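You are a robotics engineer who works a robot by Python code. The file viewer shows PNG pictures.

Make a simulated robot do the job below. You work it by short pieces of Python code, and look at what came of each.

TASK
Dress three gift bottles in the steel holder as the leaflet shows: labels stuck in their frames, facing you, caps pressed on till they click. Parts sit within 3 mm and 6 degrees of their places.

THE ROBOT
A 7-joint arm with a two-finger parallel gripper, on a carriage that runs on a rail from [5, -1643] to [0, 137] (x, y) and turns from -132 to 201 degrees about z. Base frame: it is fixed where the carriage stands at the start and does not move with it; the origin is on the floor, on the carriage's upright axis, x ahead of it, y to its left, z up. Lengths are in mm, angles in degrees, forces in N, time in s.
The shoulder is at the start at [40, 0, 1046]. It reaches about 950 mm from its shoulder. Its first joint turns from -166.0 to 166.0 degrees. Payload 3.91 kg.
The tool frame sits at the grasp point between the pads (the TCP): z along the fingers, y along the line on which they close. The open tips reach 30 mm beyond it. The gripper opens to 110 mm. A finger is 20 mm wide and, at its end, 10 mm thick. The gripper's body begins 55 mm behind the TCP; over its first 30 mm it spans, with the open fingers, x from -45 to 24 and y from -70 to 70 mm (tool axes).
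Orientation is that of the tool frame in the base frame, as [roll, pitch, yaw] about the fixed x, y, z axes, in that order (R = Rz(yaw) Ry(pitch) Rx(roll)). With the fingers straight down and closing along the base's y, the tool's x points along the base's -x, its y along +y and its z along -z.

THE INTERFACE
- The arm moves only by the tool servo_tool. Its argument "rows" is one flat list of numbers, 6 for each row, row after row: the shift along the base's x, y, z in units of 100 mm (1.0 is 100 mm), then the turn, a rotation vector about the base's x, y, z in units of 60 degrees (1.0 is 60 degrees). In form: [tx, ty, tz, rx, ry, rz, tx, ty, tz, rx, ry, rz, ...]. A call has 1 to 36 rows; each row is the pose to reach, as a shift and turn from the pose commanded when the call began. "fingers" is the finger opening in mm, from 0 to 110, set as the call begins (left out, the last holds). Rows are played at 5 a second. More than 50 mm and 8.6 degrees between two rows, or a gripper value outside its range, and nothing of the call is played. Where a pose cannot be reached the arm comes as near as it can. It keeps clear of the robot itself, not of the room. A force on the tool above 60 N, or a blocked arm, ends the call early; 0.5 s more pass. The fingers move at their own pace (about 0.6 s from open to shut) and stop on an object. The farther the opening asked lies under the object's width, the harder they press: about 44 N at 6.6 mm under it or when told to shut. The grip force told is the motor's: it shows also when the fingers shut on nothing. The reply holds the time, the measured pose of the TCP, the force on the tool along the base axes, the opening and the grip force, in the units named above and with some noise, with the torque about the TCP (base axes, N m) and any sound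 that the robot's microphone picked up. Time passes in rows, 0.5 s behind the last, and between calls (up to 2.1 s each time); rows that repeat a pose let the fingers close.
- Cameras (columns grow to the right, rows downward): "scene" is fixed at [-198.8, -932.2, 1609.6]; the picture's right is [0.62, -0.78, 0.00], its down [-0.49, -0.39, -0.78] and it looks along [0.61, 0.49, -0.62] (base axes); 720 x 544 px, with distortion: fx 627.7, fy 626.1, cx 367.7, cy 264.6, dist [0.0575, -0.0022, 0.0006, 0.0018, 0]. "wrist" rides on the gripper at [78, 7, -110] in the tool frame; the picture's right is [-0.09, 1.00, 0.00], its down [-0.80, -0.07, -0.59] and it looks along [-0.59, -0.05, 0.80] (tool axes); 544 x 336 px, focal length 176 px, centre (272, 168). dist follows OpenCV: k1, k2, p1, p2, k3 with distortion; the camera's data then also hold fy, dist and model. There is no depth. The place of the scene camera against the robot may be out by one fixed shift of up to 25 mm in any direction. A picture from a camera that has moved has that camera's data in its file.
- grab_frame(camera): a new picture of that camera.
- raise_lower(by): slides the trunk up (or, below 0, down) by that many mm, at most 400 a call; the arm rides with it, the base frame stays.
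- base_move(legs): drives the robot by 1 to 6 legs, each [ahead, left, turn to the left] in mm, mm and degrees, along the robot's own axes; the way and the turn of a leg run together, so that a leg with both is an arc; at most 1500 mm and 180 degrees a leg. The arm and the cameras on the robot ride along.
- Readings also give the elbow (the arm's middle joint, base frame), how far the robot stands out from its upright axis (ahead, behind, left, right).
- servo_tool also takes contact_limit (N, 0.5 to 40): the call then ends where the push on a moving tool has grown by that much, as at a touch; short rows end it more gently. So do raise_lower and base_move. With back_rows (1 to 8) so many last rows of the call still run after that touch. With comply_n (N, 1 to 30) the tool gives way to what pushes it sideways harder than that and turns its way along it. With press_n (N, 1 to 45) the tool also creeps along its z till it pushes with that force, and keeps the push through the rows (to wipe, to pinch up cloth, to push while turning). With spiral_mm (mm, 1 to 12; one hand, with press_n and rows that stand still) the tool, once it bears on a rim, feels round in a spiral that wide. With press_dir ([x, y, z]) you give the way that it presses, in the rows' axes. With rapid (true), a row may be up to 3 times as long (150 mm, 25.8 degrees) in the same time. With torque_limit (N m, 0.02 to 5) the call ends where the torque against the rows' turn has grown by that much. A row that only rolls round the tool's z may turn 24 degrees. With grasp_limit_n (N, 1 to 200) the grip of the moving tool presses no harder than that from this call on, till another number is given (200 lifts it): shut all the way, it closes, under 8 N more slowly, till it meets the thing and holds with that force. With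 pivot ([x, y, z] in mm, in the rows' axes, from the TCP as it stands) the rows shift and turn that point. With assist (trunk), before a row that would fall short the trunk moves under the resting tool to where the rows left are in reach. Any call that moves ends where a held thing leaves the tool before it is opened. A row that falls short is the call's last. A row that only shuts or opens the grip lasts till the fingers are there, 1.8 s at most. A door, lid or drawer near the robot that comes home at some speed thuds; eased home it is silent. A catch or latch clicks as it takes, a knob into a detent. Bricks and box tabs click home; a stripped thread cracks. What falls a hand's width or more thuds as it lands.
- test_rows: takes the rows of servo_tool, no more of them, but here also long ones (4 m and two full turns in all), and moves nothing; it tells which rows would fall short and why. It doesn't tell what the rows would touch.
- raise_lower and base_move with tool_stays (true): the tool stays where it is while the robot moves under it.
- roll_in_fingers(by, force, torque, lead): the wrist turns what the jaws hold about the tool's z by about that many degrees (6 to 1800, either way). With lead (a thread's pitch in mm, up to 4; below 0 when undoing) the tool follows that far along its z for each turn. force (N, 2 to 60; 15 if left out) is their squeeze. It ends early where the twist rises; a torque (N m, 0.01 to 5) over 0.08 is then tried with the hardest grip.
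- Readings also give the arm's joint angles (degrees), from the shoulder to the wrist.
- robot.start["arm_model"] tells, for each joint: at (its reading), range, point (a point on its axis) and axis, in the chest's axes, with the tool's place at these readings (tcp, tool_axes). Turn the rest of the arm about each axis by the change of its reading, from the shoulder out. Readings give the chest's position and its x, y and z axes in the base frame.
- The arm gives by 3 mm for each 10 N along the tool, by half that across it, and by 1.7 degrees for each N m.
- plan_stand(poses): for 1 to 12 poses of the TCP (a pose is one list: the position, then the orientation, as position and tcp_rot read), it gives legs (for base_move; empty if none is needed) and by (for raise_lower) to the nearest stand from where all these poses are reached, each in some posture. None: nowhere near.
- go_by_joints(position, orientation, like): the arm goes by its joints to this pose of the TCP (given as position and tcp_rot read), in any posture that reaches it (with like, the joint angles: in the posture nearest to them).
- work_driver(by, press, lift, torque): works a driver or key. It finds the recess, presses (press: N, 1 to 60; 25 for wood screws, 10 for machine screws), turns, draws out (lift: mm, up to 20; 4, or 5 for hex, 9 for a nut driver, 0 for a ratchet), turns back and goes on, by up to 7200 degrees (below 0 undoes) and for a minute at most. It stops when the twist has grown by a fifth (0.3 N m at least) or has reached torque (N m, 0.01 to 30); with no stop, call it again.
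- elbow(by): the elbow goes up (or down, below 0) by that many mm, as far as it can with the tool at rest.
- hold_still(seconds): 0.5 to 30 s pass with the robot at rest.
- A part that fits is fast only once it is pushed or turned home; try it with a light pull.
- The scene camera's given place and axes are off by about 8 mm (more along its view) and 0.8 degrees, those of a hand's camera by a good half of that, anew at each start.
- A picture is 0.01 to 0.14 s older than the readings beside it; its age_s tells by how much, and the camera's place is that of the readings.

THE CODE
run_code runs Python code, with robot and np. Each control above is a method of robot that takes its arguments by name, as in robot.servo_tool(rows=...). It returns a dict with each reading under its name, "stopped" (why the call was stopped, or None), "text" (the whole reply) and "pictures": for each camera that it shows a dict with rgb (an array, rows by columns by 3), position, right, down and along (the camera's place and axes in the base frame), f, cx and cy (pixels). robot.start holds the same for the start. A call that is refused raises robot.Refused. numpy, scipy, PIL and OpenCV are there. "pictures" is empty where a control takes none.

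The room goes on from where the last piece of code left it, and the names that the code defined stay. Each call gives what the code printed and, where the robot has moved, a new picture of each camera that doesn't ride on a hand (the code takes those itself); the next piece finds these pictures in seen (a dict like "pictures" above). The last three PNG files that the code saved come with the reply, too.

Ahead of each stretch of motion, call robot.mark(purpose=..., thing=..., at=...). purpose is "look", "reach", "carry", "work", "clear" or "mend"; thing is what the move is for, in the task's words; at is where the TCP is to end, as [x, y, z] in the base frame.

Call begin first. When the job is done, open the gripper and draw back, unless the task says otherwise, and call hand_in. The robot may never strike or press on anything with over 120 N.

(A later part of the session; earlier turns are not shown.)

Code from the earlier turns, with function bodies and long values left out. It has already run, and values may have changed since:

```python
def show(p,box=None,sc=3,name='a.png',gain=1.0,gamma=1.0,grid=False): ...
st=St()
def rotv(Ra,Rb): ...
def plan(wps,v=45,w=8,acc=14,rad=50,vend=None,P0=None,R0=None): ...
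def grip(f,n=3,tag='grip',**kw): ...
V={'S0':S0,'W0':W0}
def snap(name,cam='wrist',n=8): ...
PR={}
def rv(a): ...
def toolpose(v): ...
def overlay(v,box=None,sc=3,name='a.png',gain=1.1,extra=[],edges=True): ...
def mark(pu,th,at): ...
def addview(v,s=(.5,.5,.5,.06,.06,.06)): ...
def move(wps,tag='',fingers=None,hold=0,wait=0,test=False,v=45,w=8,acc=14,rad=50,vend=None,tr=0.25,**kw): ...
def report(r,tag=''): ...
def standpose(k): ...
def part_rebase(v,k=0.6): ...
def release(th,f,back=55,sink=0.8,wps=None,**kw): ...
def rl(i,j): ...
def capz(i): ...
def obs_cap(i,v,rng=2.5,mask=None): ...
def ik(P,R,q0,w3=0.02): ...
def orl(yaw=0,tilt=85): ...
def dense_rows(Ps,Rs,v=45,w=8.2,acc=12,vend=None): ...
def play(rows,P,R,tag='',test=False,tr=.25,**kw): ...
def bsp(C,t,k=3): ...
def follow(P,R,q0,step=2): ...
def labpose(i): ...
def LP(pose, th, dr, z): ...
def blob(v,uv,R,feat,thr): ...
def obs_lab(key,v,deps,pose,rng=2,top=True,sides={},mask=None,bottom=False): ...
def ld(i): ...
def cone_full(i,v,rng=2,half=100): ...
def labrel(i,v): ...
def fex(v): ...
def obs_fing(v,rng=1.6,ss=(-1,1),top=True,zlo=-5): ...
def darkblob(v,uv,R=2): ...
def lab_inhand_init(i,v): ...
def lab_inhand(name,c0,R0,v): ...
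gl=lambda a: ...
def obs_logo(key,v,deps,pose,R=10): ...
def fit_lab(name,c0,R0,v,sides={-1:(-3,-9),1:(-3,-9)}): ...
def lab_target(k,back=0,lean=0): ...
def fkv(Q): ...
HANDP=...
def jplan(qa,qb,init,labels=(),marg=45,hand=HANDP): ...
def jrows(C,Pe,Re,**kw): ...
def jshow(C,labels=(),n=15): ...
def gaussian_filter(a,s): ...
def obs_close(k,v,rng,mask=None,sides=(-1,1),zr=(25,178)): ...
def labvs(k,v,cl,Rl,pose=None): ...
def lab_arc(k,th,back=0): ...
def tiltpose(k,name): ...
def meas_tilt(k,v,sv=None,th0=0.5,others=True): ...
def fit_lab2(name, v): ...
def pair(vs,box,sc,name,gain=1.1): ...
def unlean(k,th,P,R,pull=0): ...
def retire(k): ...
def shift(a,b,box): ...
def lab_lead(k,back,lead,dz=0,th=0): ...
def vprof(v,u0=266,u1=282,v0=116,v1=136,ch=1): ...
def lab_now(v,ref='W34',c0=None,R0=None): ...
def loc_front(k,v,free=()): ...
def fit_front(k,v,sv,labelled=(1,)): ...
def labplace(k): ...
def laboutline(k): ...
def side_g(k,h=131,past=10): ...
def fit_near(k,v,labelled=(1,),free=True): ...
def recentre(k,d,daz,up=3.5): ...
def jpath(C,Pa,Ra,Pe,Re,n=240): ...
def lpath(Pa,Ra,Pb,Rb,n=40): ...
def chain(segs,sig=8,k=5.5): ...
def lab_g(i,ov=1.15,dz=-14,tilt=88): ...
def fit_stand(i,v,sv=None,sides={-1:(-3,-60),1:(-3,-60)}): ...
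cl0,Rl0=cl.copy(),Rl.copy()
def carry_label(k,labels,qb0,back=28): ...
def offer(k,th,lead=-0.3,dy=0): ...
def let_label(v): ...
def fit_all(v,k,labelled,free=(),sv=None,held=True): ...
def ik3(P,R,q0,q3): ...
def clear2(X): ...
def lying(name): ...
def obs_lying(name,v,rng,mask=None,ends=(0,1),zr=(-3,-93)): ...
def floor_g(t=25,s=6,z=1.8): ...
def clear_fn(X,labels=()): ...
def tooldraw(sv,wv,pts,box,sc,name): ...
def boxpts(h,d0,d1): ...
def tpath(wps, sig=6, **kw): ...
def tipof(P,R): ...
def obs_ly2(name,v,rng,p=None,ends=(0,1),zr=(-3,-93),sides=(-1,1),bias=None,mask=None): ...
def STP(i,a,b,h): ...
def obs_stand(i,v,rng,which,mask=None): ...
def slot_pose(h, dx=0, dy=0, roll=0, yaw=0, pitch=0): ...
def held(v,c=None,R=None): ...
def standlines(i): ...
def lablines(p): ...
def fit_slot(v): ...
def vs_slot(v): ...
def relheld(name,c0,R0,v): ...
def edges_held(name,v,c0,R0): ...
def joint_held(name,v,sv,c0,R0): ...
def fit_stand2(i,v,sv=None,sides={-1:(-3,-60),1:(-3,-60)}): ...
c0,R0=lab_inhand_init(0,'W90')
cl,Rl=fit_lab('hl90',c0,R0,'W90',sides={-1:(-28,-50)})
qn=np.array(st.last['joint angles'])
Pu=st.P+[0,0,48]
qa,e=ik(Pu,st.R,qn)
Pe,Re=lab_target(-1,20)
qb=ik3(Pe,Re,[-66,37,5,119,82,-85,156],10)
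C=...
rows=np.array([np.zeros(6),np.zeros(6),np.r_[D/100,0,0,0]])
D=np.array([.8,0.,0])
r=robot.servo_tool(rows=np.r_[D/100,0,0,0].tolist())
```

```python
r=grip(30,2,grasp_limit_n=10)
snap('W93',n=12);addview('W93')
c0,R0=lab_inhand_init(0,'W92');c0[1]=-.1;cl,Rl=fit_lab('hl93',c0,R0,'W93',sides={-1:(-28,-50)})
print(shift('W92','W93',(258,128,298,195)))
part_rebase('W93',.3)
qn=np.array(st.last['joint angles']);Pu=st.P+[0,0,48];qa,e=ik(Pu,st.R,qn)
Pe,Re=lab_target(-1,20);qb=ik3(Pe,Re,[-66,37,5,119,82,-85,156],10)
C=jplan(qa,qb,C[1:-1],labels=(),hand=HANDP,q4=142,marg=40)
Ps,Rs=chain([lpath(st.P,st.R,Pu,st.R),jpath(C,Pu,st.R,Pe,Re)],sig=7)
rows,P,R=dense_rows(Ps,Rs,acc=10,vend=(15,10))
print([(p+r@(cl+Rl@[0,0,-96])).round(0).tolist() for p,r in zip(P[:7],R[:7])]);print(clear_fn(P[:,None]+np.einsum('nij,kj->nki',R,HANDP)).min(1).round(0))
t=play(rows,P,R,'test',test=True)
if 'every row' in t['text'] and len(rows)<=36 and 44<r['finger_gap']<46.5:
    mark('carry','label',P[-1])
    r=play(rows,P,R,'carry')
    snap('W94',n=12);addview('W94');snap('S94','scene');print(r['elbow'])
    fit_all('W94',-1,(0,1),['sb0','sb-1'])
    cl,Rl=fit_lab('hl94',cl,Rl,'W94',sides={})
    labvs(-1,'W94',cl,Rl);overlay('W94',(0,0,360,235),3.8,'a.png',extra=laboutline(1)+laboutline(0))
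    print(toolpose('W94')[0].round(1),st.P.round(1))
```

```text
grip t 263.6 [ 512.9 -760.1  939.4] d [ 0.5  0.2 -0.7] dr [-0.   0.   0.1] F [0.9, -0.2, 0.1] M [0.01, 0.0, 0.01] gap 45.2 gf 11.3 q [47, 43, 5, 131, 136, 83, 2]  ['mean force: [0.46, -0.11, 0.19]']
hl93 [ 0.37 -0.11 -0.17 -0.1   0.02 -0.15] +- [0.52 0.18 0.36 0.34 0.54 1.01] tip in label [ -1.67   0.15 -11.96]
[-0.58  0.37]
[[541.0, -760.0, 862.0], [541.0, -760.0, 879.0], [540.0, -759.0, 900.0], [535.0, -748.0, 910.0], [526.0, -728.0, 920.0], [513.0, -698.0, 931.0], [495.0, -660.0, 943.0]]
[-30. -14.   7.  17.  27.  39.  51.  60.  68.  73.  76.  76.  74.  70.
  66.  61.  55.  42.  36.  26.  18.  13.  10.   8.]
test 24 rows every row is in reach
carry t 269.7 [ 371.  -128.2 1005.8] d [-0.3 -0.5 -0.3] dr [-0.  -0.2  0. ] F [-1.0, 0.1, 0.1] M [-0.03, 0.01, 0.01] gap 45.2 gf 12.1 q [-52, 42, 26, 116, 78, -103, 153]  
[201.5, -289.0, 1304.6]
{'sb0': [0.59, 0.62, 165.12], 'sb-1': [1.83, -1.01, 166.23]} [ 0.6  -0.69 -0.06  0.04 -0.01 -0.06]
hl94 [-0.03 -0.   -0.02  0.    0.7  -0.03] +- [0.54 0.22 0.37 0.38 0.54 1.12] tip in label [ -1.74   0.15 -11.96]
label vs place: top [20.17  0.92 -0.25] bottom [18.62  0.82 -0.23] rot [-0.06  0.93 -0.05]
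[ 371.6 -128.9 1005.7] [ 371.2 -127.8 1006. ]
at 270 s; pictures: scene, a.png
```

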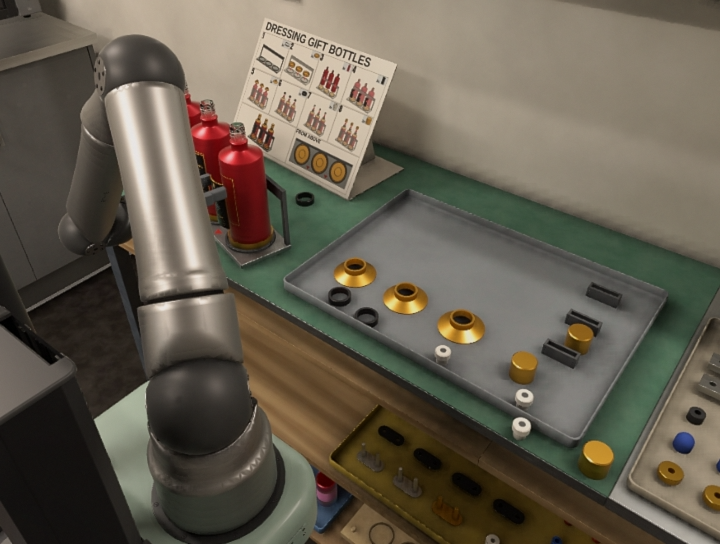

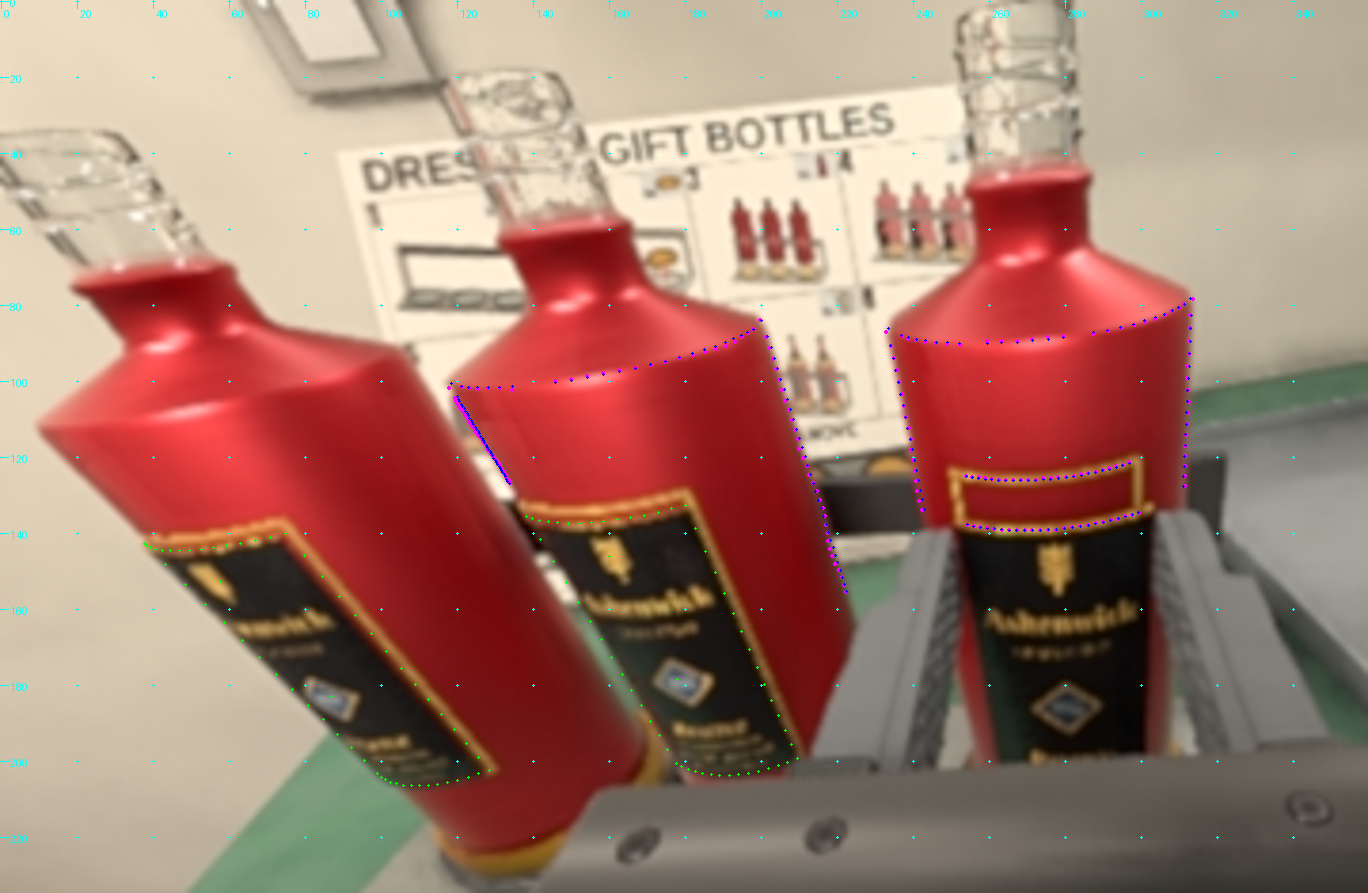

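```python
part_rebase('W94',0.7)
PR['sb-1'][2]-=.6
P2,R2=lab_lead(-1,.5,-.1,dz=-.4);P3,R3=lab_lead(-1,.5,-.1,dz=-.4,th=.4)
PR['sb-1'][2]+=.6
mark('work','label',P3)
r=move([(P2,R2),(P3,R3)],'touch',v=10,acc=5,rad=.5,vend=(4,1.6),tr=0,hold=3)
def frame_px(v):
    # the frame's top line and the label's logo in the hand camera
    a=V[v]['rgb'];return shift('Wref',v,(240,95,310,134)),shift('Wref',v,(260,142,298,196))
snap('W95',n=16);addview('W95');snap('S95','scene',n=16);V['Wref']=V['W95']
tp=meas_tilt(-1,'W95',None,.4)
c2,R2l=lab_now('W95','W94');labvs(-1,'W95',c2,R2l,tp);show(V['W95'],(200,60,360,220),7,'a.png')
print('scene neck shift',shift('S94','S95',(222,118,268,170)))
```

```text
touch t 271.5 [ 390.9 -131.4 1006.3] d [-0.9  0.9 -0.5] dr [-0.2  0.   0. ] F [-0.7, 0.8, 0.3] M [0.03, 0.02, 0.01] gap 45.2 gf 12.1 q [-50, 42, 26, 115, 77, -100, 151]  ['mean force: [-1.13, 0.19, -0.19]']
tlW95 [ 0.31 -0.01  0.51  0.22  0.06] +- [0.09 0.15 0.84 0.37 0.38]
W95 label moved in hand [-0.09  0.01  0.06 -0.05  0.08  0.  ]
label vs place: top [ 0.43 -0.84 -0.39] bottom [ 0.55 -0.6  -0.39] rot [ 0.15 -0.07 -1.1 ]
scene neck shift [ 0.24 -0.24]
at 272 s; pictures: scene, a.png
```

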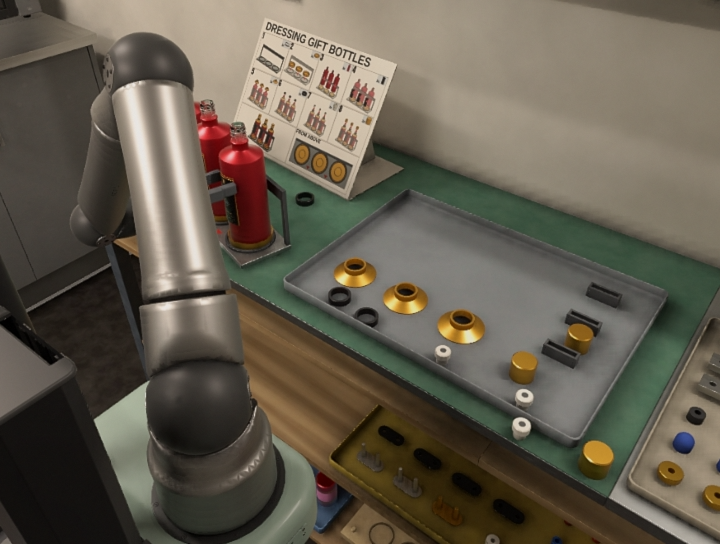

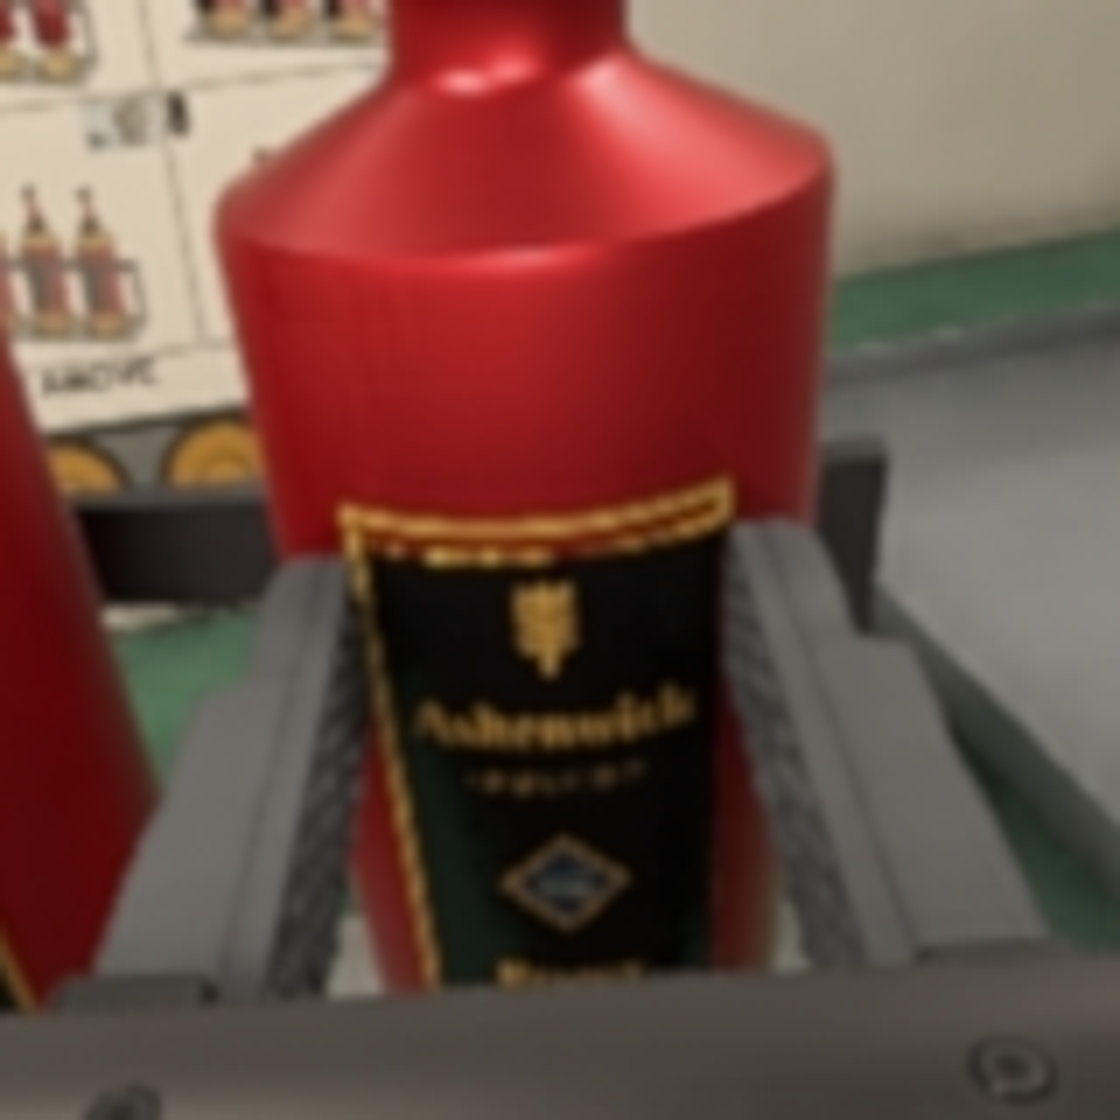

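```python
n3=standpose(-1)()[1][:,0];Ptouch,Rtouch=st.P.copy(),st.R.copy()
D=2.2*n3+[0,0,-.3];mark('work','label',st.P+D)
rows=np.array([np.r_[D*s/100,0,0,0] for s in(.4,.75,1,1,1,1)])
r=robot.servo_tool(rows=rows.ravel().tolist());st.P=st.P+D;report(r,'pull')
snap('W96',n=16);addview('W96');snap('S96','scene',n=16)
print('frame, label px',frame_px('W96'),'scene neck shift',shift('S94','S96',(222,118,268,170)))
print('others',shift('W95','W96',(90,60,215,200)))
```

```text
pull t 272.8 [ 390.1 -130.3 1007. ] d [0.4 1.4 0.5] dr [-0.2  0.   0. ] F [0.1, 0.3, 0.0] M [0.04, -0.01, 0.01] gap 45.2 gf 11.5 q [-50, 42, 26, 115, 77, -100, 151]  ['mean force: [0.14, -0.14, -0.63]']
frame, label px (array([0.8 , 0.39], dtype=float32), array([-0.02, -0.02], dtype=float32)) scene neck shift [ 0.01 -0.01]
others [ 0.95 -0.56]
at 273 s; pictures: scene
```

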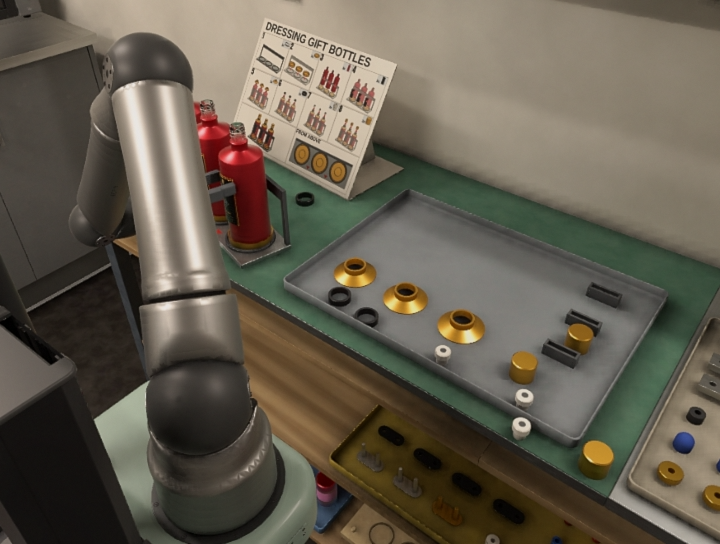

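```python
print(shift('S71','S94',(232,150,268,250)),shift('S74','S94',(232,150,268,250)))
PR['sb-1'][2]-=.3
P1,R1=lab_lead(-1,20,-.1,dz=-.4);P2,R2=lab_lead(-1,.5,-.1,dz=-.4);P3,R3=lab_lead(-1,.5,-.1,dz=-.5,th=1.4)
PR['sb-1'][2]+=.3
mark('work','label',P3)
rows1,_,_=plan([(P1,R1)],v=12,acc=8)
rows2,_,_=plan([(P2,R2),(P3,R3)],v=10,acc=6,rad=.5,vend=(6,1.6),P0=P1,R0=R1)
rows2=np.c_[rows2[:,:3]+(P1-st.P)/100,np.array([rotv(st.R,rv(60*x)@R1)/60 for x in rows2[:,3:]])]
rows=np.vstack([rows1,rows2,rows2[-1:],rows2[-1:]]);print(len(rows))
r=robot.servo_tool(rows=rows.ravel().tolist(),fingers=30,grasp_limit_n=14);st.P,st.R=P3,R3;report(r,'offer')
snap('W97',n=16);addview('W97');snap('S97','scene',n=16)
tp=meas_tilt(-1,'W97',None,1.3)
c2,R2l=lab_now('W97','W94');labvs(-1,'W97',c2,R2l,tp);show(V['W97'],(200,60,360,220),7,'a.png')
print('frame, label px',frame_px('W97'),'scene neck shift',shift('S94','S97',(222,118,268,170)),'at rail before',shift('S71','S73',(222,118,268,170)))
```

```text
[ 0.17 -0.01] [0.05 0.04]
12
offer t 275.6 [ 394.  -132.9 1009. ] d [-0.1  0.3  0.6] dr [-0.3  0.1  0. ] F [-3.4, 0.4, 0.4] M [-0.02, 0.04, -0.03] gap 45.2 gf 11.3 q [-49, 41, 26, 115, 77, -99, 151]  ['mean force: [-1.93, 0.2, 0.93]']
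tlW97 [ 1.25 -0.06 -0.04  0.04 -0.  ] +- [0.1  0.16 0.84 0.37 0.38]
W97 label moved in hand [-0.16  0.04  0.11  0.03  0.13  0.01]
label vs place: top [-0.12  0.19  0.63] bottom [0.17 0.83 0.63] rot [ 0.38 -0.17 -0.23]
frame, label px (array([-0.93,  1.68], dtype=float32), array([-0.01, -0.01], dtype=float32)) scene neck shift [ 0.68 -0.84] at rail before [ 0.74 -1.06]
at 276 s; pictures: scene, a.png
```

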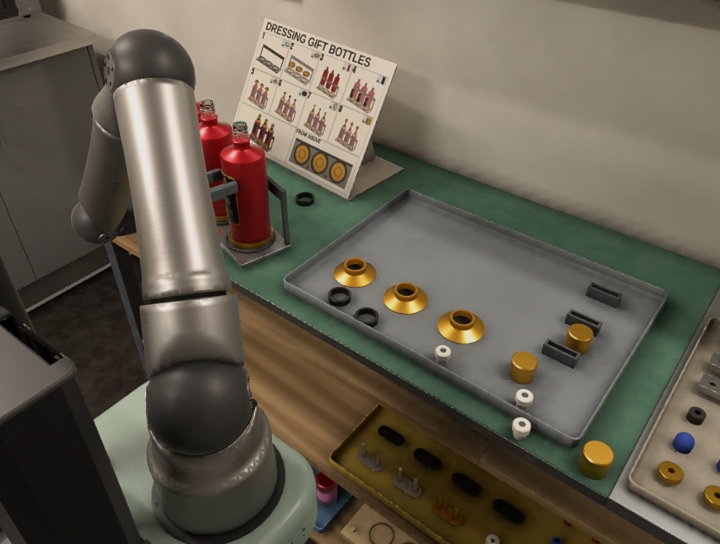

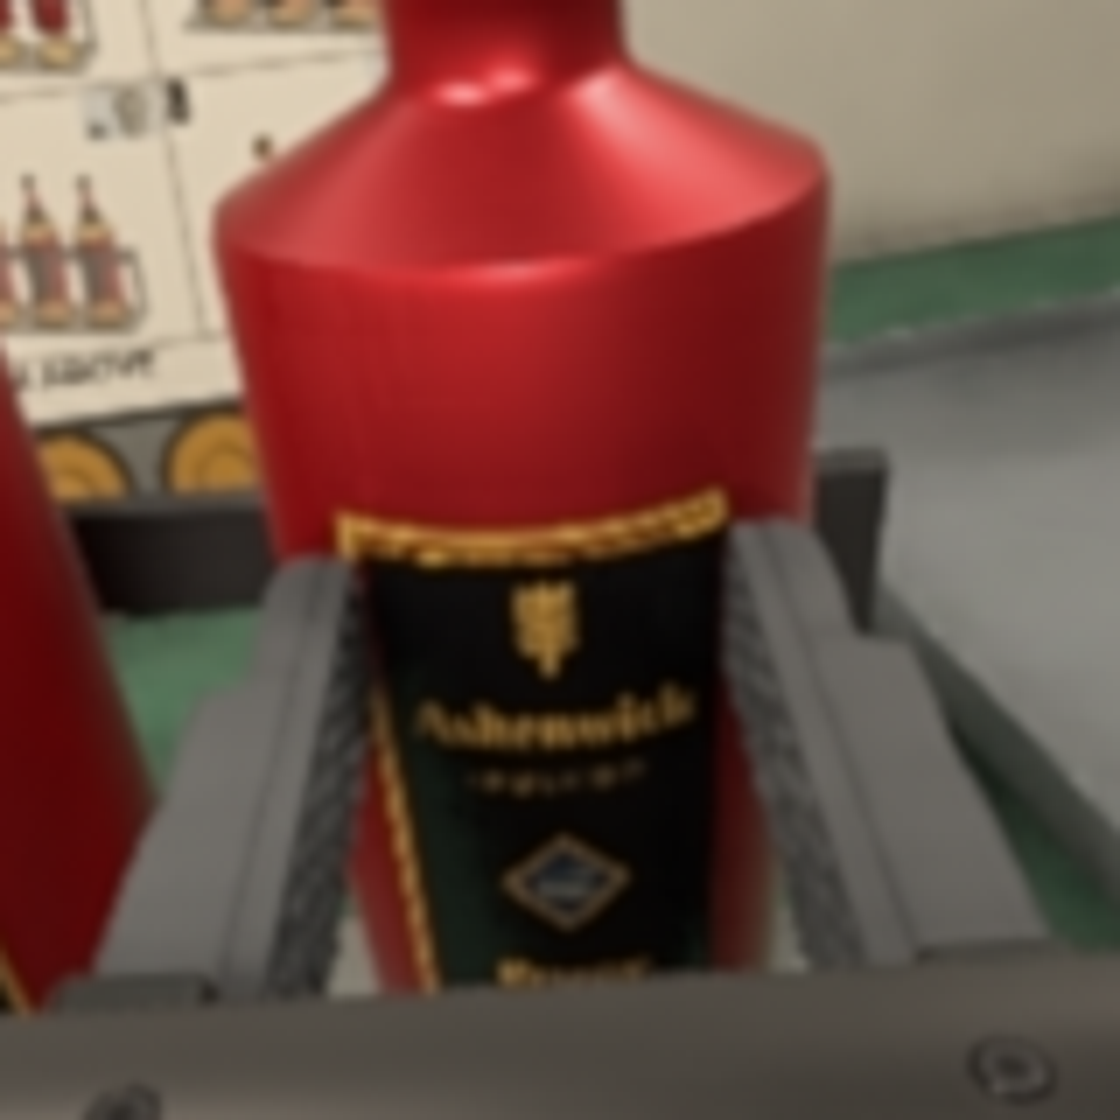

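```python
V['Wref']=V['W97']
r=robot.servo_tool(rows=[0.]*6*5,press_n=8,grasp_limit_n=20);report(r,'press')
snap('W98',n=16);addview('W98');snap('S98','scene',n=16)
tp=meas_tilt(-1,'W98',None,1.5)
c2,R2l=lab_now('W98','W94');labvs(-1,'W98',c2,R2l,tp);show(V['W98'],(200,60,360,220),7,'a.png')
print('frame, label px',frame_px('W98'),'scene neck shift',shift('S94','S98',(222,118,268,170)))
for a,b in(('W55','W56'),('W65','W66'),('W72','W73'),('W97','W98')): print(a,b,'bottle',shift(a,b,(232,70,312,112)),'frame',shift(a,b,(244,112,306,124 if a=='W55' else 133)),'label',shift(a,b,(260,145,298,196)))
```

```text
press t 276.7 [ 393.9 -132.6 1009.1] d [-0.2  0.6  0.7] dr [-0.3  0.   0. ] F [-8.2, 1.7, 2.1] M [-0.06, -0.02, -0.09] gap 45.1 gf 17.1 q [-49, 41, 26, 115, 77, -99, 151]  ['mean force: [-6.06, 1.23, 2.58]']
tlW98 [ 1.37 -0.05 -0.06  0.11 -0.01] +- [0.1  0.16 0.83 0.37 0.38]
W98 label moved in hand [-0.1   0.03  0.07  0.03 -0.12  0.01]
label vs place: top [-0.05  0.15  0.66] bottom [0.29 0.82 0.67] rot [ 0.4  -0.2  -0.22]
frame, label px (array([ 0.02, -0.05], dtype=float32), array([-0.03,  0.03], dtype=float32)) scene neck shift [ 0.72 -0.98]
W55 W56 bottle [-0.07  0.08] frame [0.03 0.02] label [-0.01 -0.  ]
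W65 W66 bottle [0.21 0.15] frame [0.04 0.05] label [ 0.03 -0.  ]
W72 W73 bottle [ 0.02 -0.01] frame [0.02 0.03] label [ 0.02 -0.  ]
W97 W98 bottle [0.07 0.07] frame [ 0.04 -0.  ] label [-0.02  0.07]
at 277 s; pictures: scene, a.png
```

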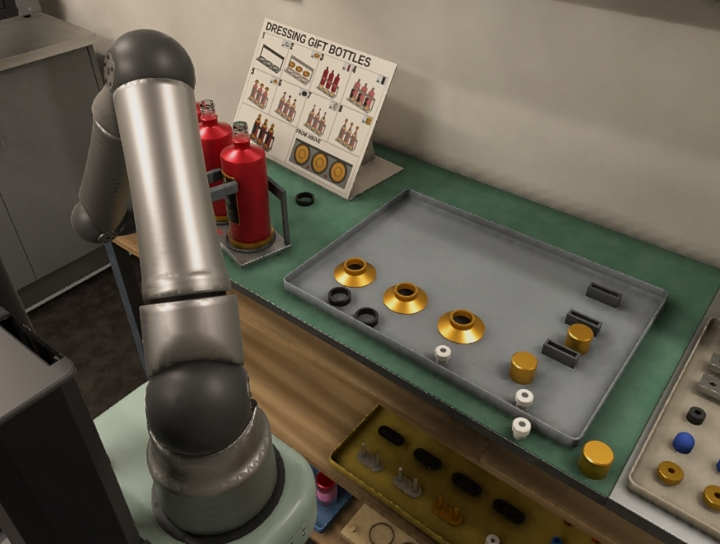

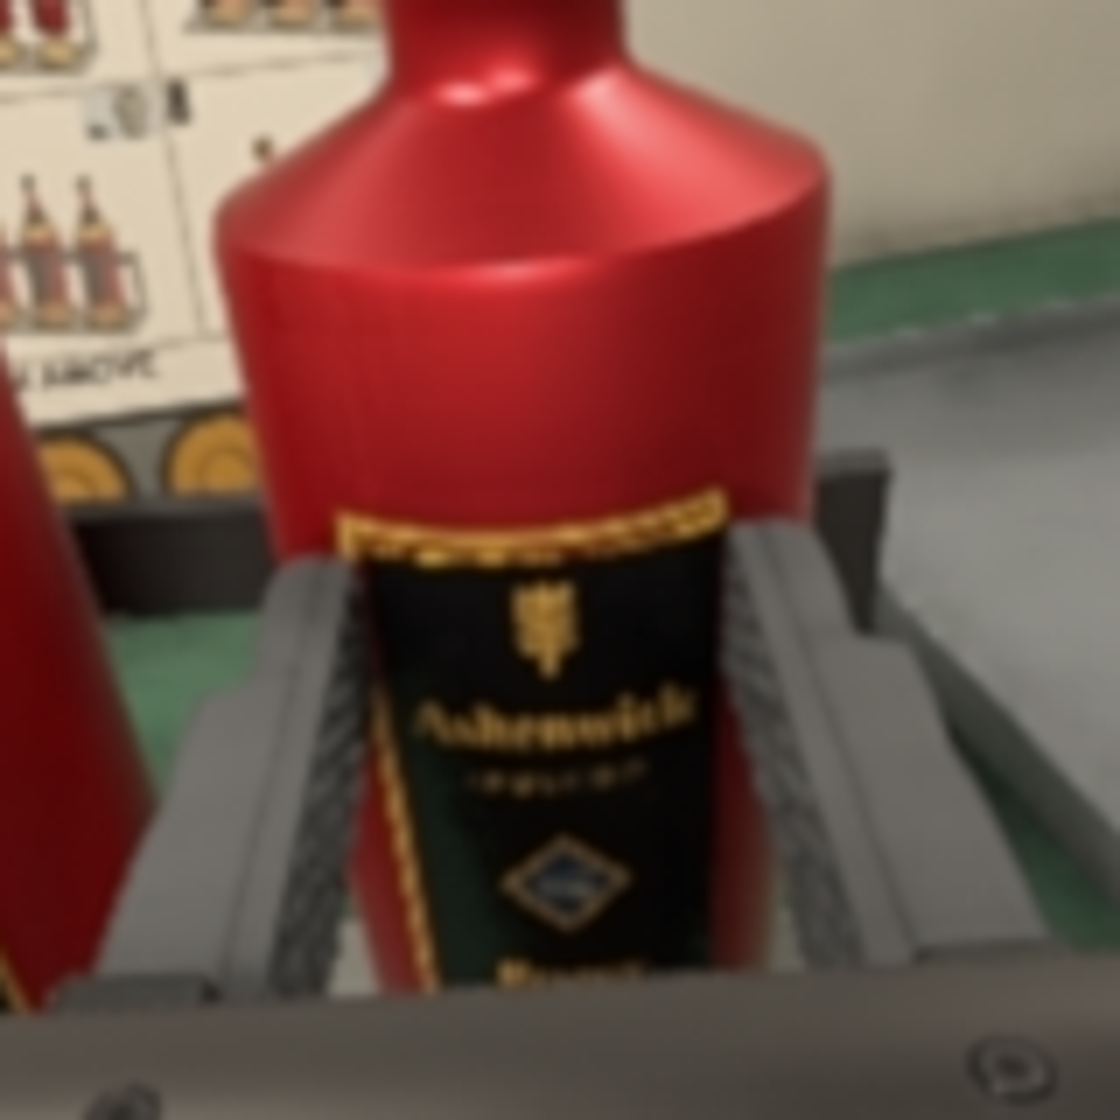

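```python
V['Wref']=V['W98']
Pcmd=st.P+3.0*st.R[:,2]
Pn=st.P+.3*st.R[:,2]+[0,0,.2];D=Pn-Pcmd
rows=np.array([np.r_[D*s/100,0,0,0] for s in(.5,1,1,1)])
r=robot.servo_tool(rows=rows.ravel().tolist());st.P=Pn;report(r,'unload')
snap('W99',n=16);addview('W99');snap('S99','scene',n=16)
print('frame, label px',frame_px('W99'),'scene neck shift',shift('S94','S99',(222,118,268,170)))
tp=meas_tilt(-1,'W99',None,1.2)
```

```text
unload t 277.6 [ 394.2 -132.5 1008.9] d [-0.2  0.7  0.3] dr [-0.3  0.1  0. ] F [-3.5, 1.1, 2.7] M [-0.03, -0.04, -0.06] gap 45.1 gf 17.0 q [-49, 41, 26, 115, 77, -99, 151]  ['mean force: [-3.77, 0.28, 2.85]']
frame, label px (array([-0.02,  0.  ], dtype=float32), array([0.  , 0.01], dtype=float32)) scene neck shift [ 0.7  -0.97]
tlW99 [ 1.37 -0.05 -0.14  0.04 -0.02] +- [0.1  0.16 0.83 0.37 0.38]
at 278 s; pictures: scene
```

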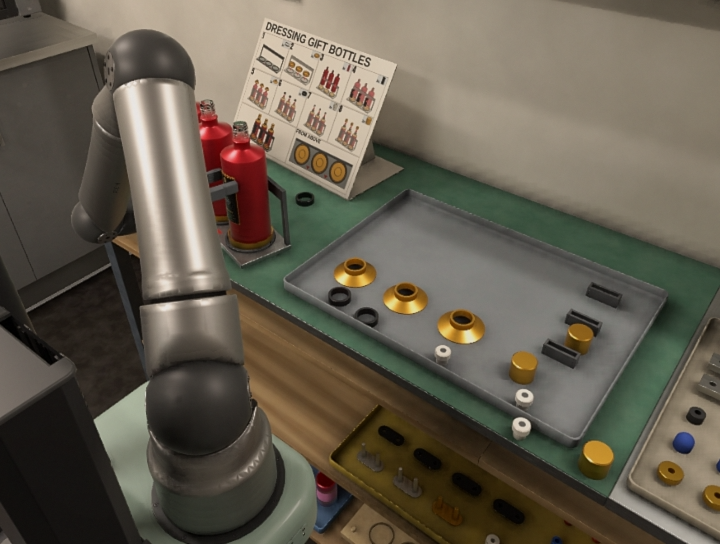

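```python
P0=st.P+.7*n3+[0,0,.4]
W=[unlean(-1,th,st.P+(P0-st.P)*s,st.R,pull) for s,th,pull in((.6,.2,0),(1,.5,0),(1,.8,0),(1,1.1,0),(1,1.37,0),(1,1.37,.7),(1,1.37,1.4),(1,1.37,2.))]
W+=W[-1:]*3
rows=np.array([np.r_[(p-st.P)/100,rotv(st.R,r)/60] for p,r in W])
r=robot.servo_tool(rows=rows.ravel().tolist());st.P,st.R=W[-1];report(r,'pull')
snap('W100',n=16);addview('W100');snap('S100','scene',n=16)
print('frame, label px',frame_px('W100'),'scene neck shift',shift('S94','S100',(222,118,268,170)),'base',shift('S94','S100',(228,225,278,256)))
show(V['W100'],(200,60,360,220),7,'a.png')
```

```text
pull t 279.9 [ 390.5 -132.  1006.9] d [ 2.  -0.2  0.3] dr [-0.2  0.2  0. ] F [0.9, 1.7, -0.9] M [-0.05, -0.05, 0.09] gap 45.1 gf 17.0 q [-50, 42, 25, 116, 77, -100, 152]  ['mean force: [0.54, 0.7, -0.62]']
frame, label px (array([-0.21,  0.1 ], dtype=float32), array([-0.01, -0.  ], dtype=float32)) scene neck shift [ 0.05 -0.06] base [ 0.11 -0.1 ]
at 280 s; pictures: scene, a.png
```

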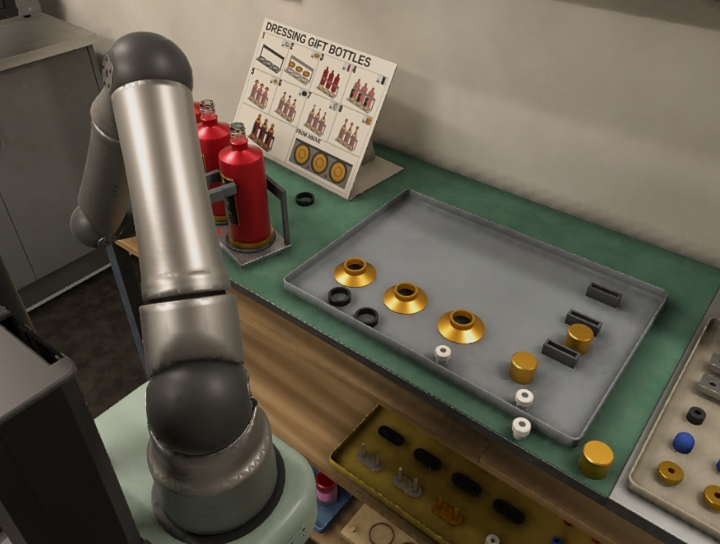

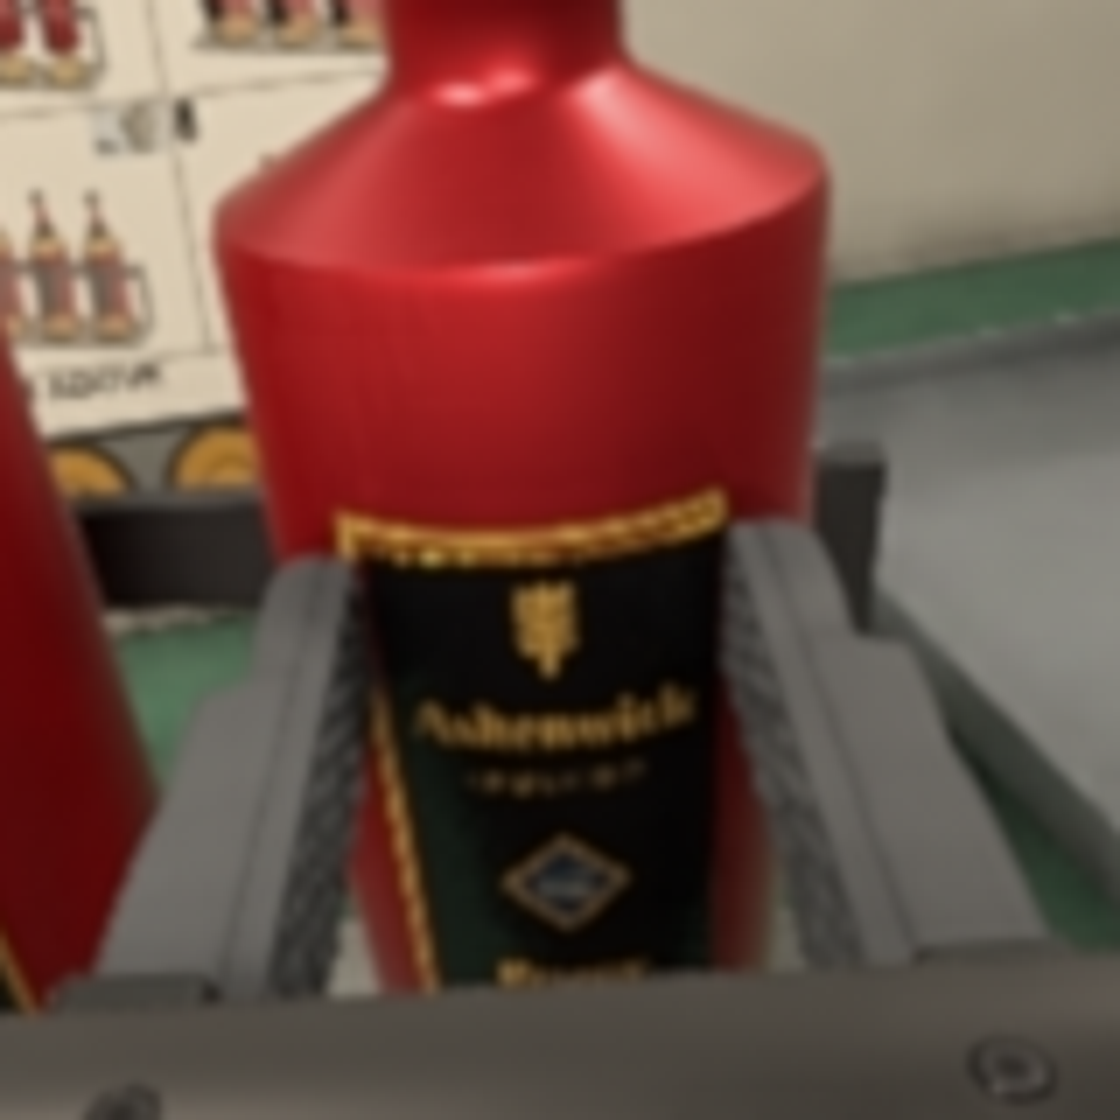

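```python
r=robot.hold_still(seconds=2);report(r,'still');print(r['text'])
snap('W101',n=16);addview('W101');snap('S101','scene',n=16)
print('frame, label px',frame_px('W101'),'scene neck shift',shift('S94','S101',(222,118,268,170)))
for a,b in(('W98','W101'),('W95','W96')): print(a,b,'bottle',shift(a,b,(232,70,312,112)),'frame',shift(a,b,(244,112,306,135)),'label',shift(a,b,(260,145,298,196)))
tp=meas_tilt(-1,'W101',None,.1);c2,R2l=lab_now('W101','W94');labvs(-1,'W101',c2,R2l,tp)
```

```text
still t 281.9 [ 390.3 -132.4 1007.4] d [ 1.8 -0.7  0.8] dr [-0.1  0.3 -0.1] F [0.3, 0.5, 0.0] M [0.04, -0.03, 0.04] gap 45.1 gf 17.2 q [-50, 41, 25, 116, 77, -100, 152]  ['mean force: [-0.32, 0.29, -0.17]']
time_s: 281.9
position: [391.4, -133.3, 1007.1]
tcp_rot: [177.8, -88.4, -11.2]
force: [0.3, 0.5, 0.0]
mean force: [-0.32, 0.29, -0.17]
moment: [0.04, -0.03, 0.04]
finger_gap: 45.1
gripper_force: 17.2
joint angles: [-50.2, 41.4, 25.4, 115.5, 77.1, -100.2, 151.7]
elbow: [205.6, -296.9, 1306.8]
trunk travel left (down, up): [-489.0, 101.0]
robot x, y, heading: [3.5, -519.1, -0.1]
stands out: [426.0, 209.0, 866.0, 1334.0]
chest position: [0.5, -519.3, 1044.5]
chest axes: [[1.0, -0.0007, 0.0], [0.0007, 1.0, 0.0], [0.0, 0.0, 1.0]]
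frame, label px (array([-0.84,  0.13], dtype=float32), array([-0.02,  0.  ], dtype=float32)) scene neck shift [ 0.03 -0.08]
W98 W101 bottle [-0.83  0.08] frame [-0.67 -0.02] label [-0.02 -0.02]
W95 W96 bottle [0.73 0.28] frame [0.89 0.2 ] label [-0.03 -0.01]
tlW101 [-0.07 -0.02 -0.08  0.1   0.01] +- [0.18 0.16 0.84 0.4  0.38]
W101 label moved in hand [-0.06  0.03  0.04 -0.    0.31  0.01]
label vs place: top [0.43 0.74 0.69] bottom [0.64 1.01 0.7 ] rot [ 0.16 -0.12 -0.3 ]
at 282 s; pictures: scene
```

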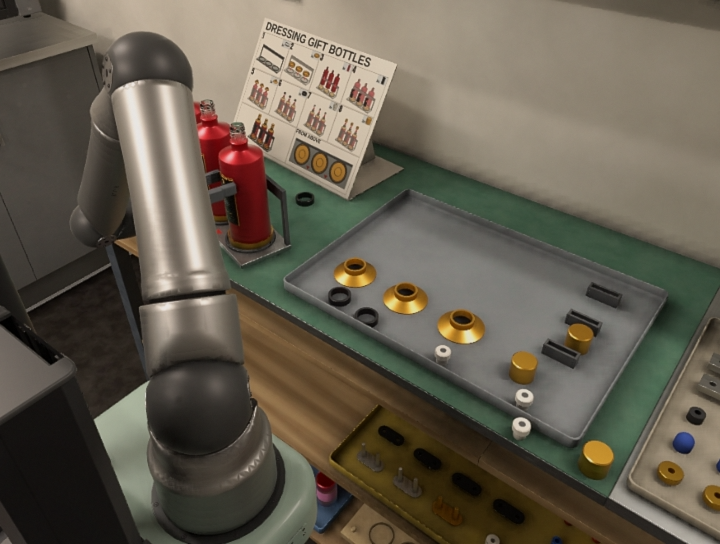

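```python
PR['sb-1'][2]-=.4
P1,R1=lab_lead(-1,20,0,dz=-.9);P2,R2=lab_lead(-1,.5,0,dz=-.9);P3,R3=lab_lead(-1,.5,0,dz=-.9,th=1.55)
PR['sb-1'][2]+=.4
mark('work','label',P3)
rows1,_,_=plan([(P1,R1)],v=12,acc=8)
rows2,_,_=plan([(P2,R2),(P3,R3)],v=10,acc=6,rad=.5,vend=(6,1.8),P0=P1,R0=R1)
rows2=np.c_[rows2[:,:3]+(P1-st.P)/100,np.array([rotv(st.R,rv(60*x)@R1)/60 for x in rows2[:,3:]])]
rows=np.vstack([rows1,rows2,rows2[-1:],rows2[-1:],rows2[-1:]]);print(len(rows))
r=robot.servo_tool(rows=rows.ravel().tolist());st.P,st.R=P3,R3;report(r,'offer')
snap('W102',n=16);addview('W102');snap('S102','scene',n=16)
tp=meas_tilt(-1,'W102',None,1.3)
c2,R2l=lab_now('W102','W94');labvs(-1,'W102',c2,R2l,tp);show(V['W102'],(200,60,360,220),7,'a.png')
V['Wref']=V['W95'];print('frame, label px against the first touch',frame_px('W102'),'scene neck shift',shift('S94','S102',(222,118,268,170)))
```

```text
13
offer t 284.6 [ 394.5 -133.2 1008.6] d [-0.  -0.1  0.4] dr [-0.2  0.3  0.2] F [-1.5, 0.1, -0.3] M [-0.05, -0.06, -0.02] gap 45.1 gf 16.9 q [-49, 41, 26, 115, 77, -99, 151]  ['mean force: [-1.8, 0.45, 0.14]']
tlW102 [ 1.4  -0.07 -0.03  0.07 -0.  ] +- [0.1  0.16 0.83 0.37 0.38]
W102 label moved in hand [-0.12  0.03  0.09  0.07  0.27  0.01]
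label vs place: top [-0.03  0.18 -0.5 ] bottom [ 0.12  0.93 -0.5 ] rot [ 0.45 -0.09 -0.14]
frame, label px against the first touch (array([-0.63,  0.22], dtype=float32), array([-0.03,  0.04], dtype=float32)) scene neck shift [ 0.7  -0.95]
at 285 s; pictures: scene, a.png
```

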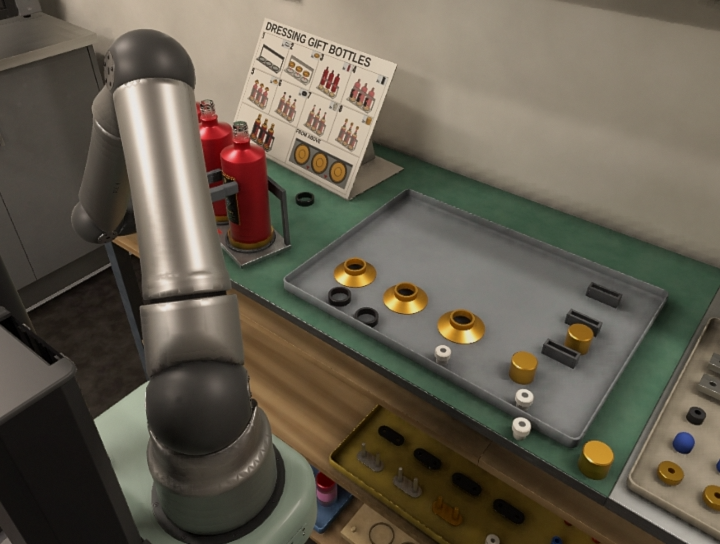

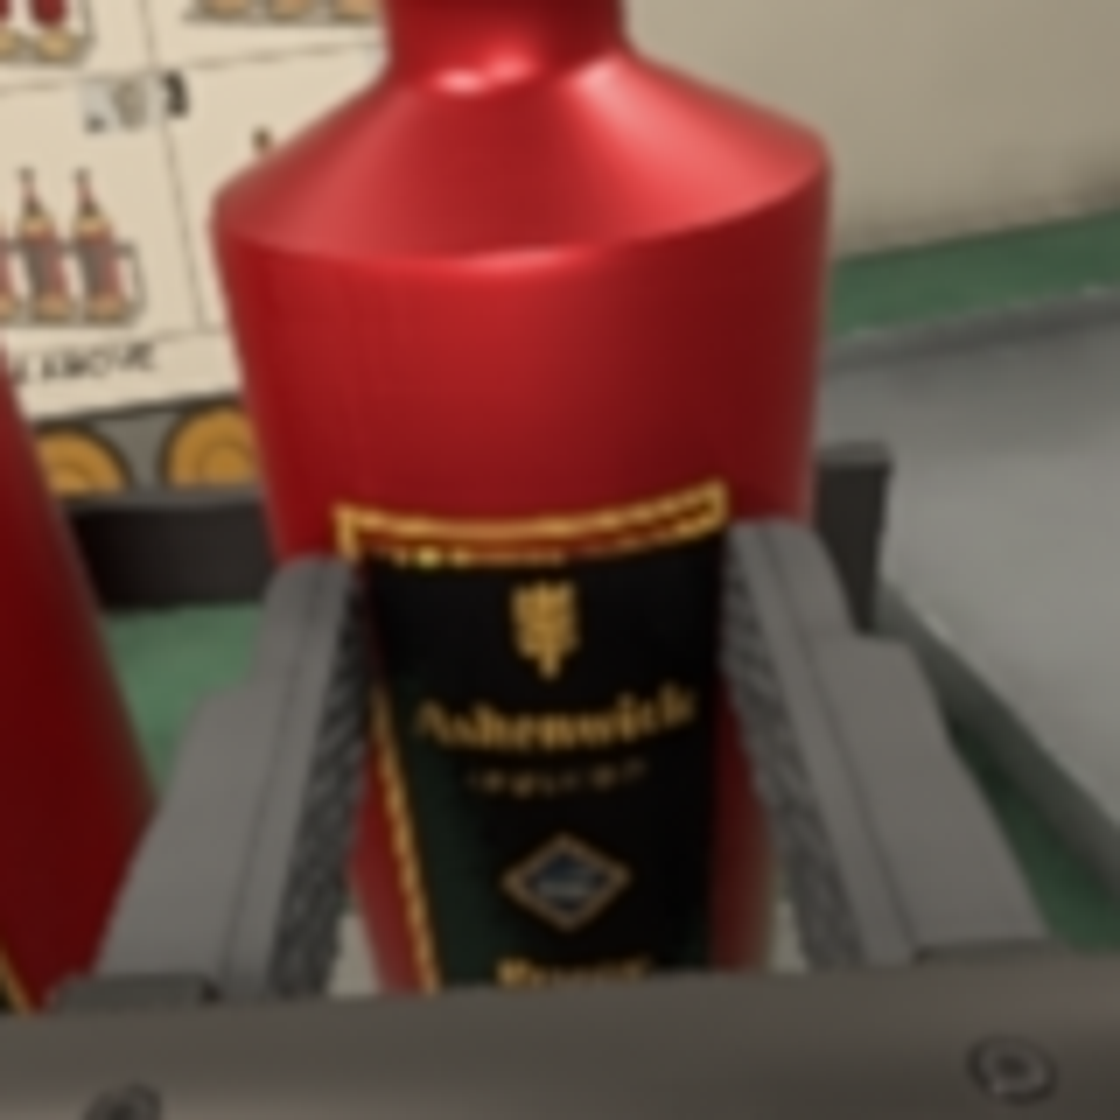

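```python
V['Wref']=V['W102']
r=robot.servo_tool(rows=[0.]*6*5,press_n=8,grasp_limit_n=20);report(r,'press')
snap('W103',n=16);addview('W103');snap('S103','scene',n=16)
print('frame, label px',frame_px('W103'),'scene neck shift',shift('S94','S103',(222,118,268,170)))
tp=meas_tilt(-1,'W103',None,1.4);c2,R2l=lab_now('W103','W94');labvs(-1,'W103',c2,R2l,tp)
```

```text
press t 285.8 [ 393.9 -132.6 1008.2] d [-0.6  0.6 -0. ] dr [-0.2  0.3  0.3] F [-7.3, 1.7, -0.1] M [-0.01, 0.01, -0.04] gap 45.1 gf 17.3 q [-49, 41, 26, 115, 77, -98, 151]  ['mean force: [-6.19, 1.11, -0.13]']
frame, label px (array([0.04, 0.  ], dtype=float32), array([-0.,  0.], dtype=float32)) scene neck shift [ 0.71 -0.96]
tlW103 [ 1.41 -0.09 -0.09  0.1  -0.01] +- [0.1  0.16 0.83 0.37 0.38]
W103 label moved in hand [-0.11  0.03  0.08  0.06  0.28  0.01]
label vs place: top [-0.07  0.23 -0.5 ] bottom [ 0.04  0.97 -0.5 ] rot [ 0.44 -0.06 -0.01]
at 286 s; pictures: scene
```

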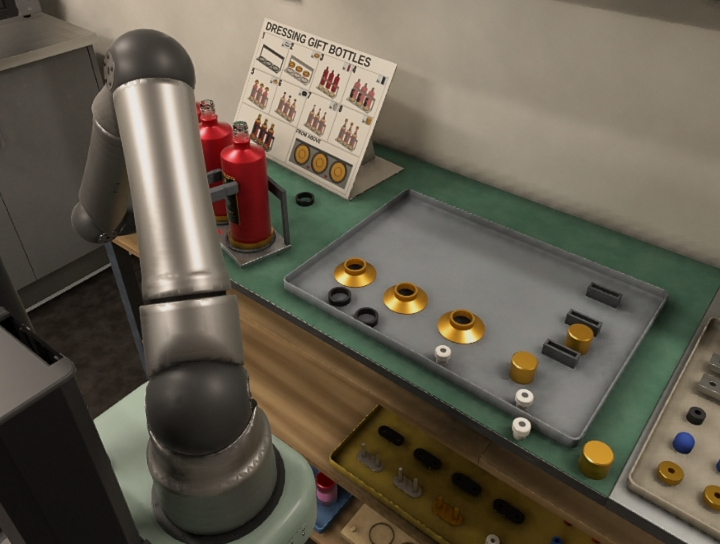

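```python
st.P=st.P+2.6*st.R[:,2];mark('clear','label',st.P-34*st.R[:,2])
r=grip(51,2,'open')
snap('W104',n=12);addview('W104');snap('S104','scene');show(V['W104'],(200,60,360,220),7,'a.png')
print('scene neck shift',shift('S94','S104',(222,118,268,170)))
```

```text
open t 287.2 [ 393.6 -133.3 1008.8] d [-3.4  0.5  0.7] dr [-0.2  0.2  0.3] F [-1.0, 0.8, -1.3] M [0.01, -0.02, 0.03] gap 51.1 gf 1.6 q [-50, 41, 26, 116, 77, -99, 151]  ['mean force: [-1.14, 0.67, -0.01]']
scene neck shift [ 0.27 -0.21]
at 287 s; pictures: scene, a.png
```

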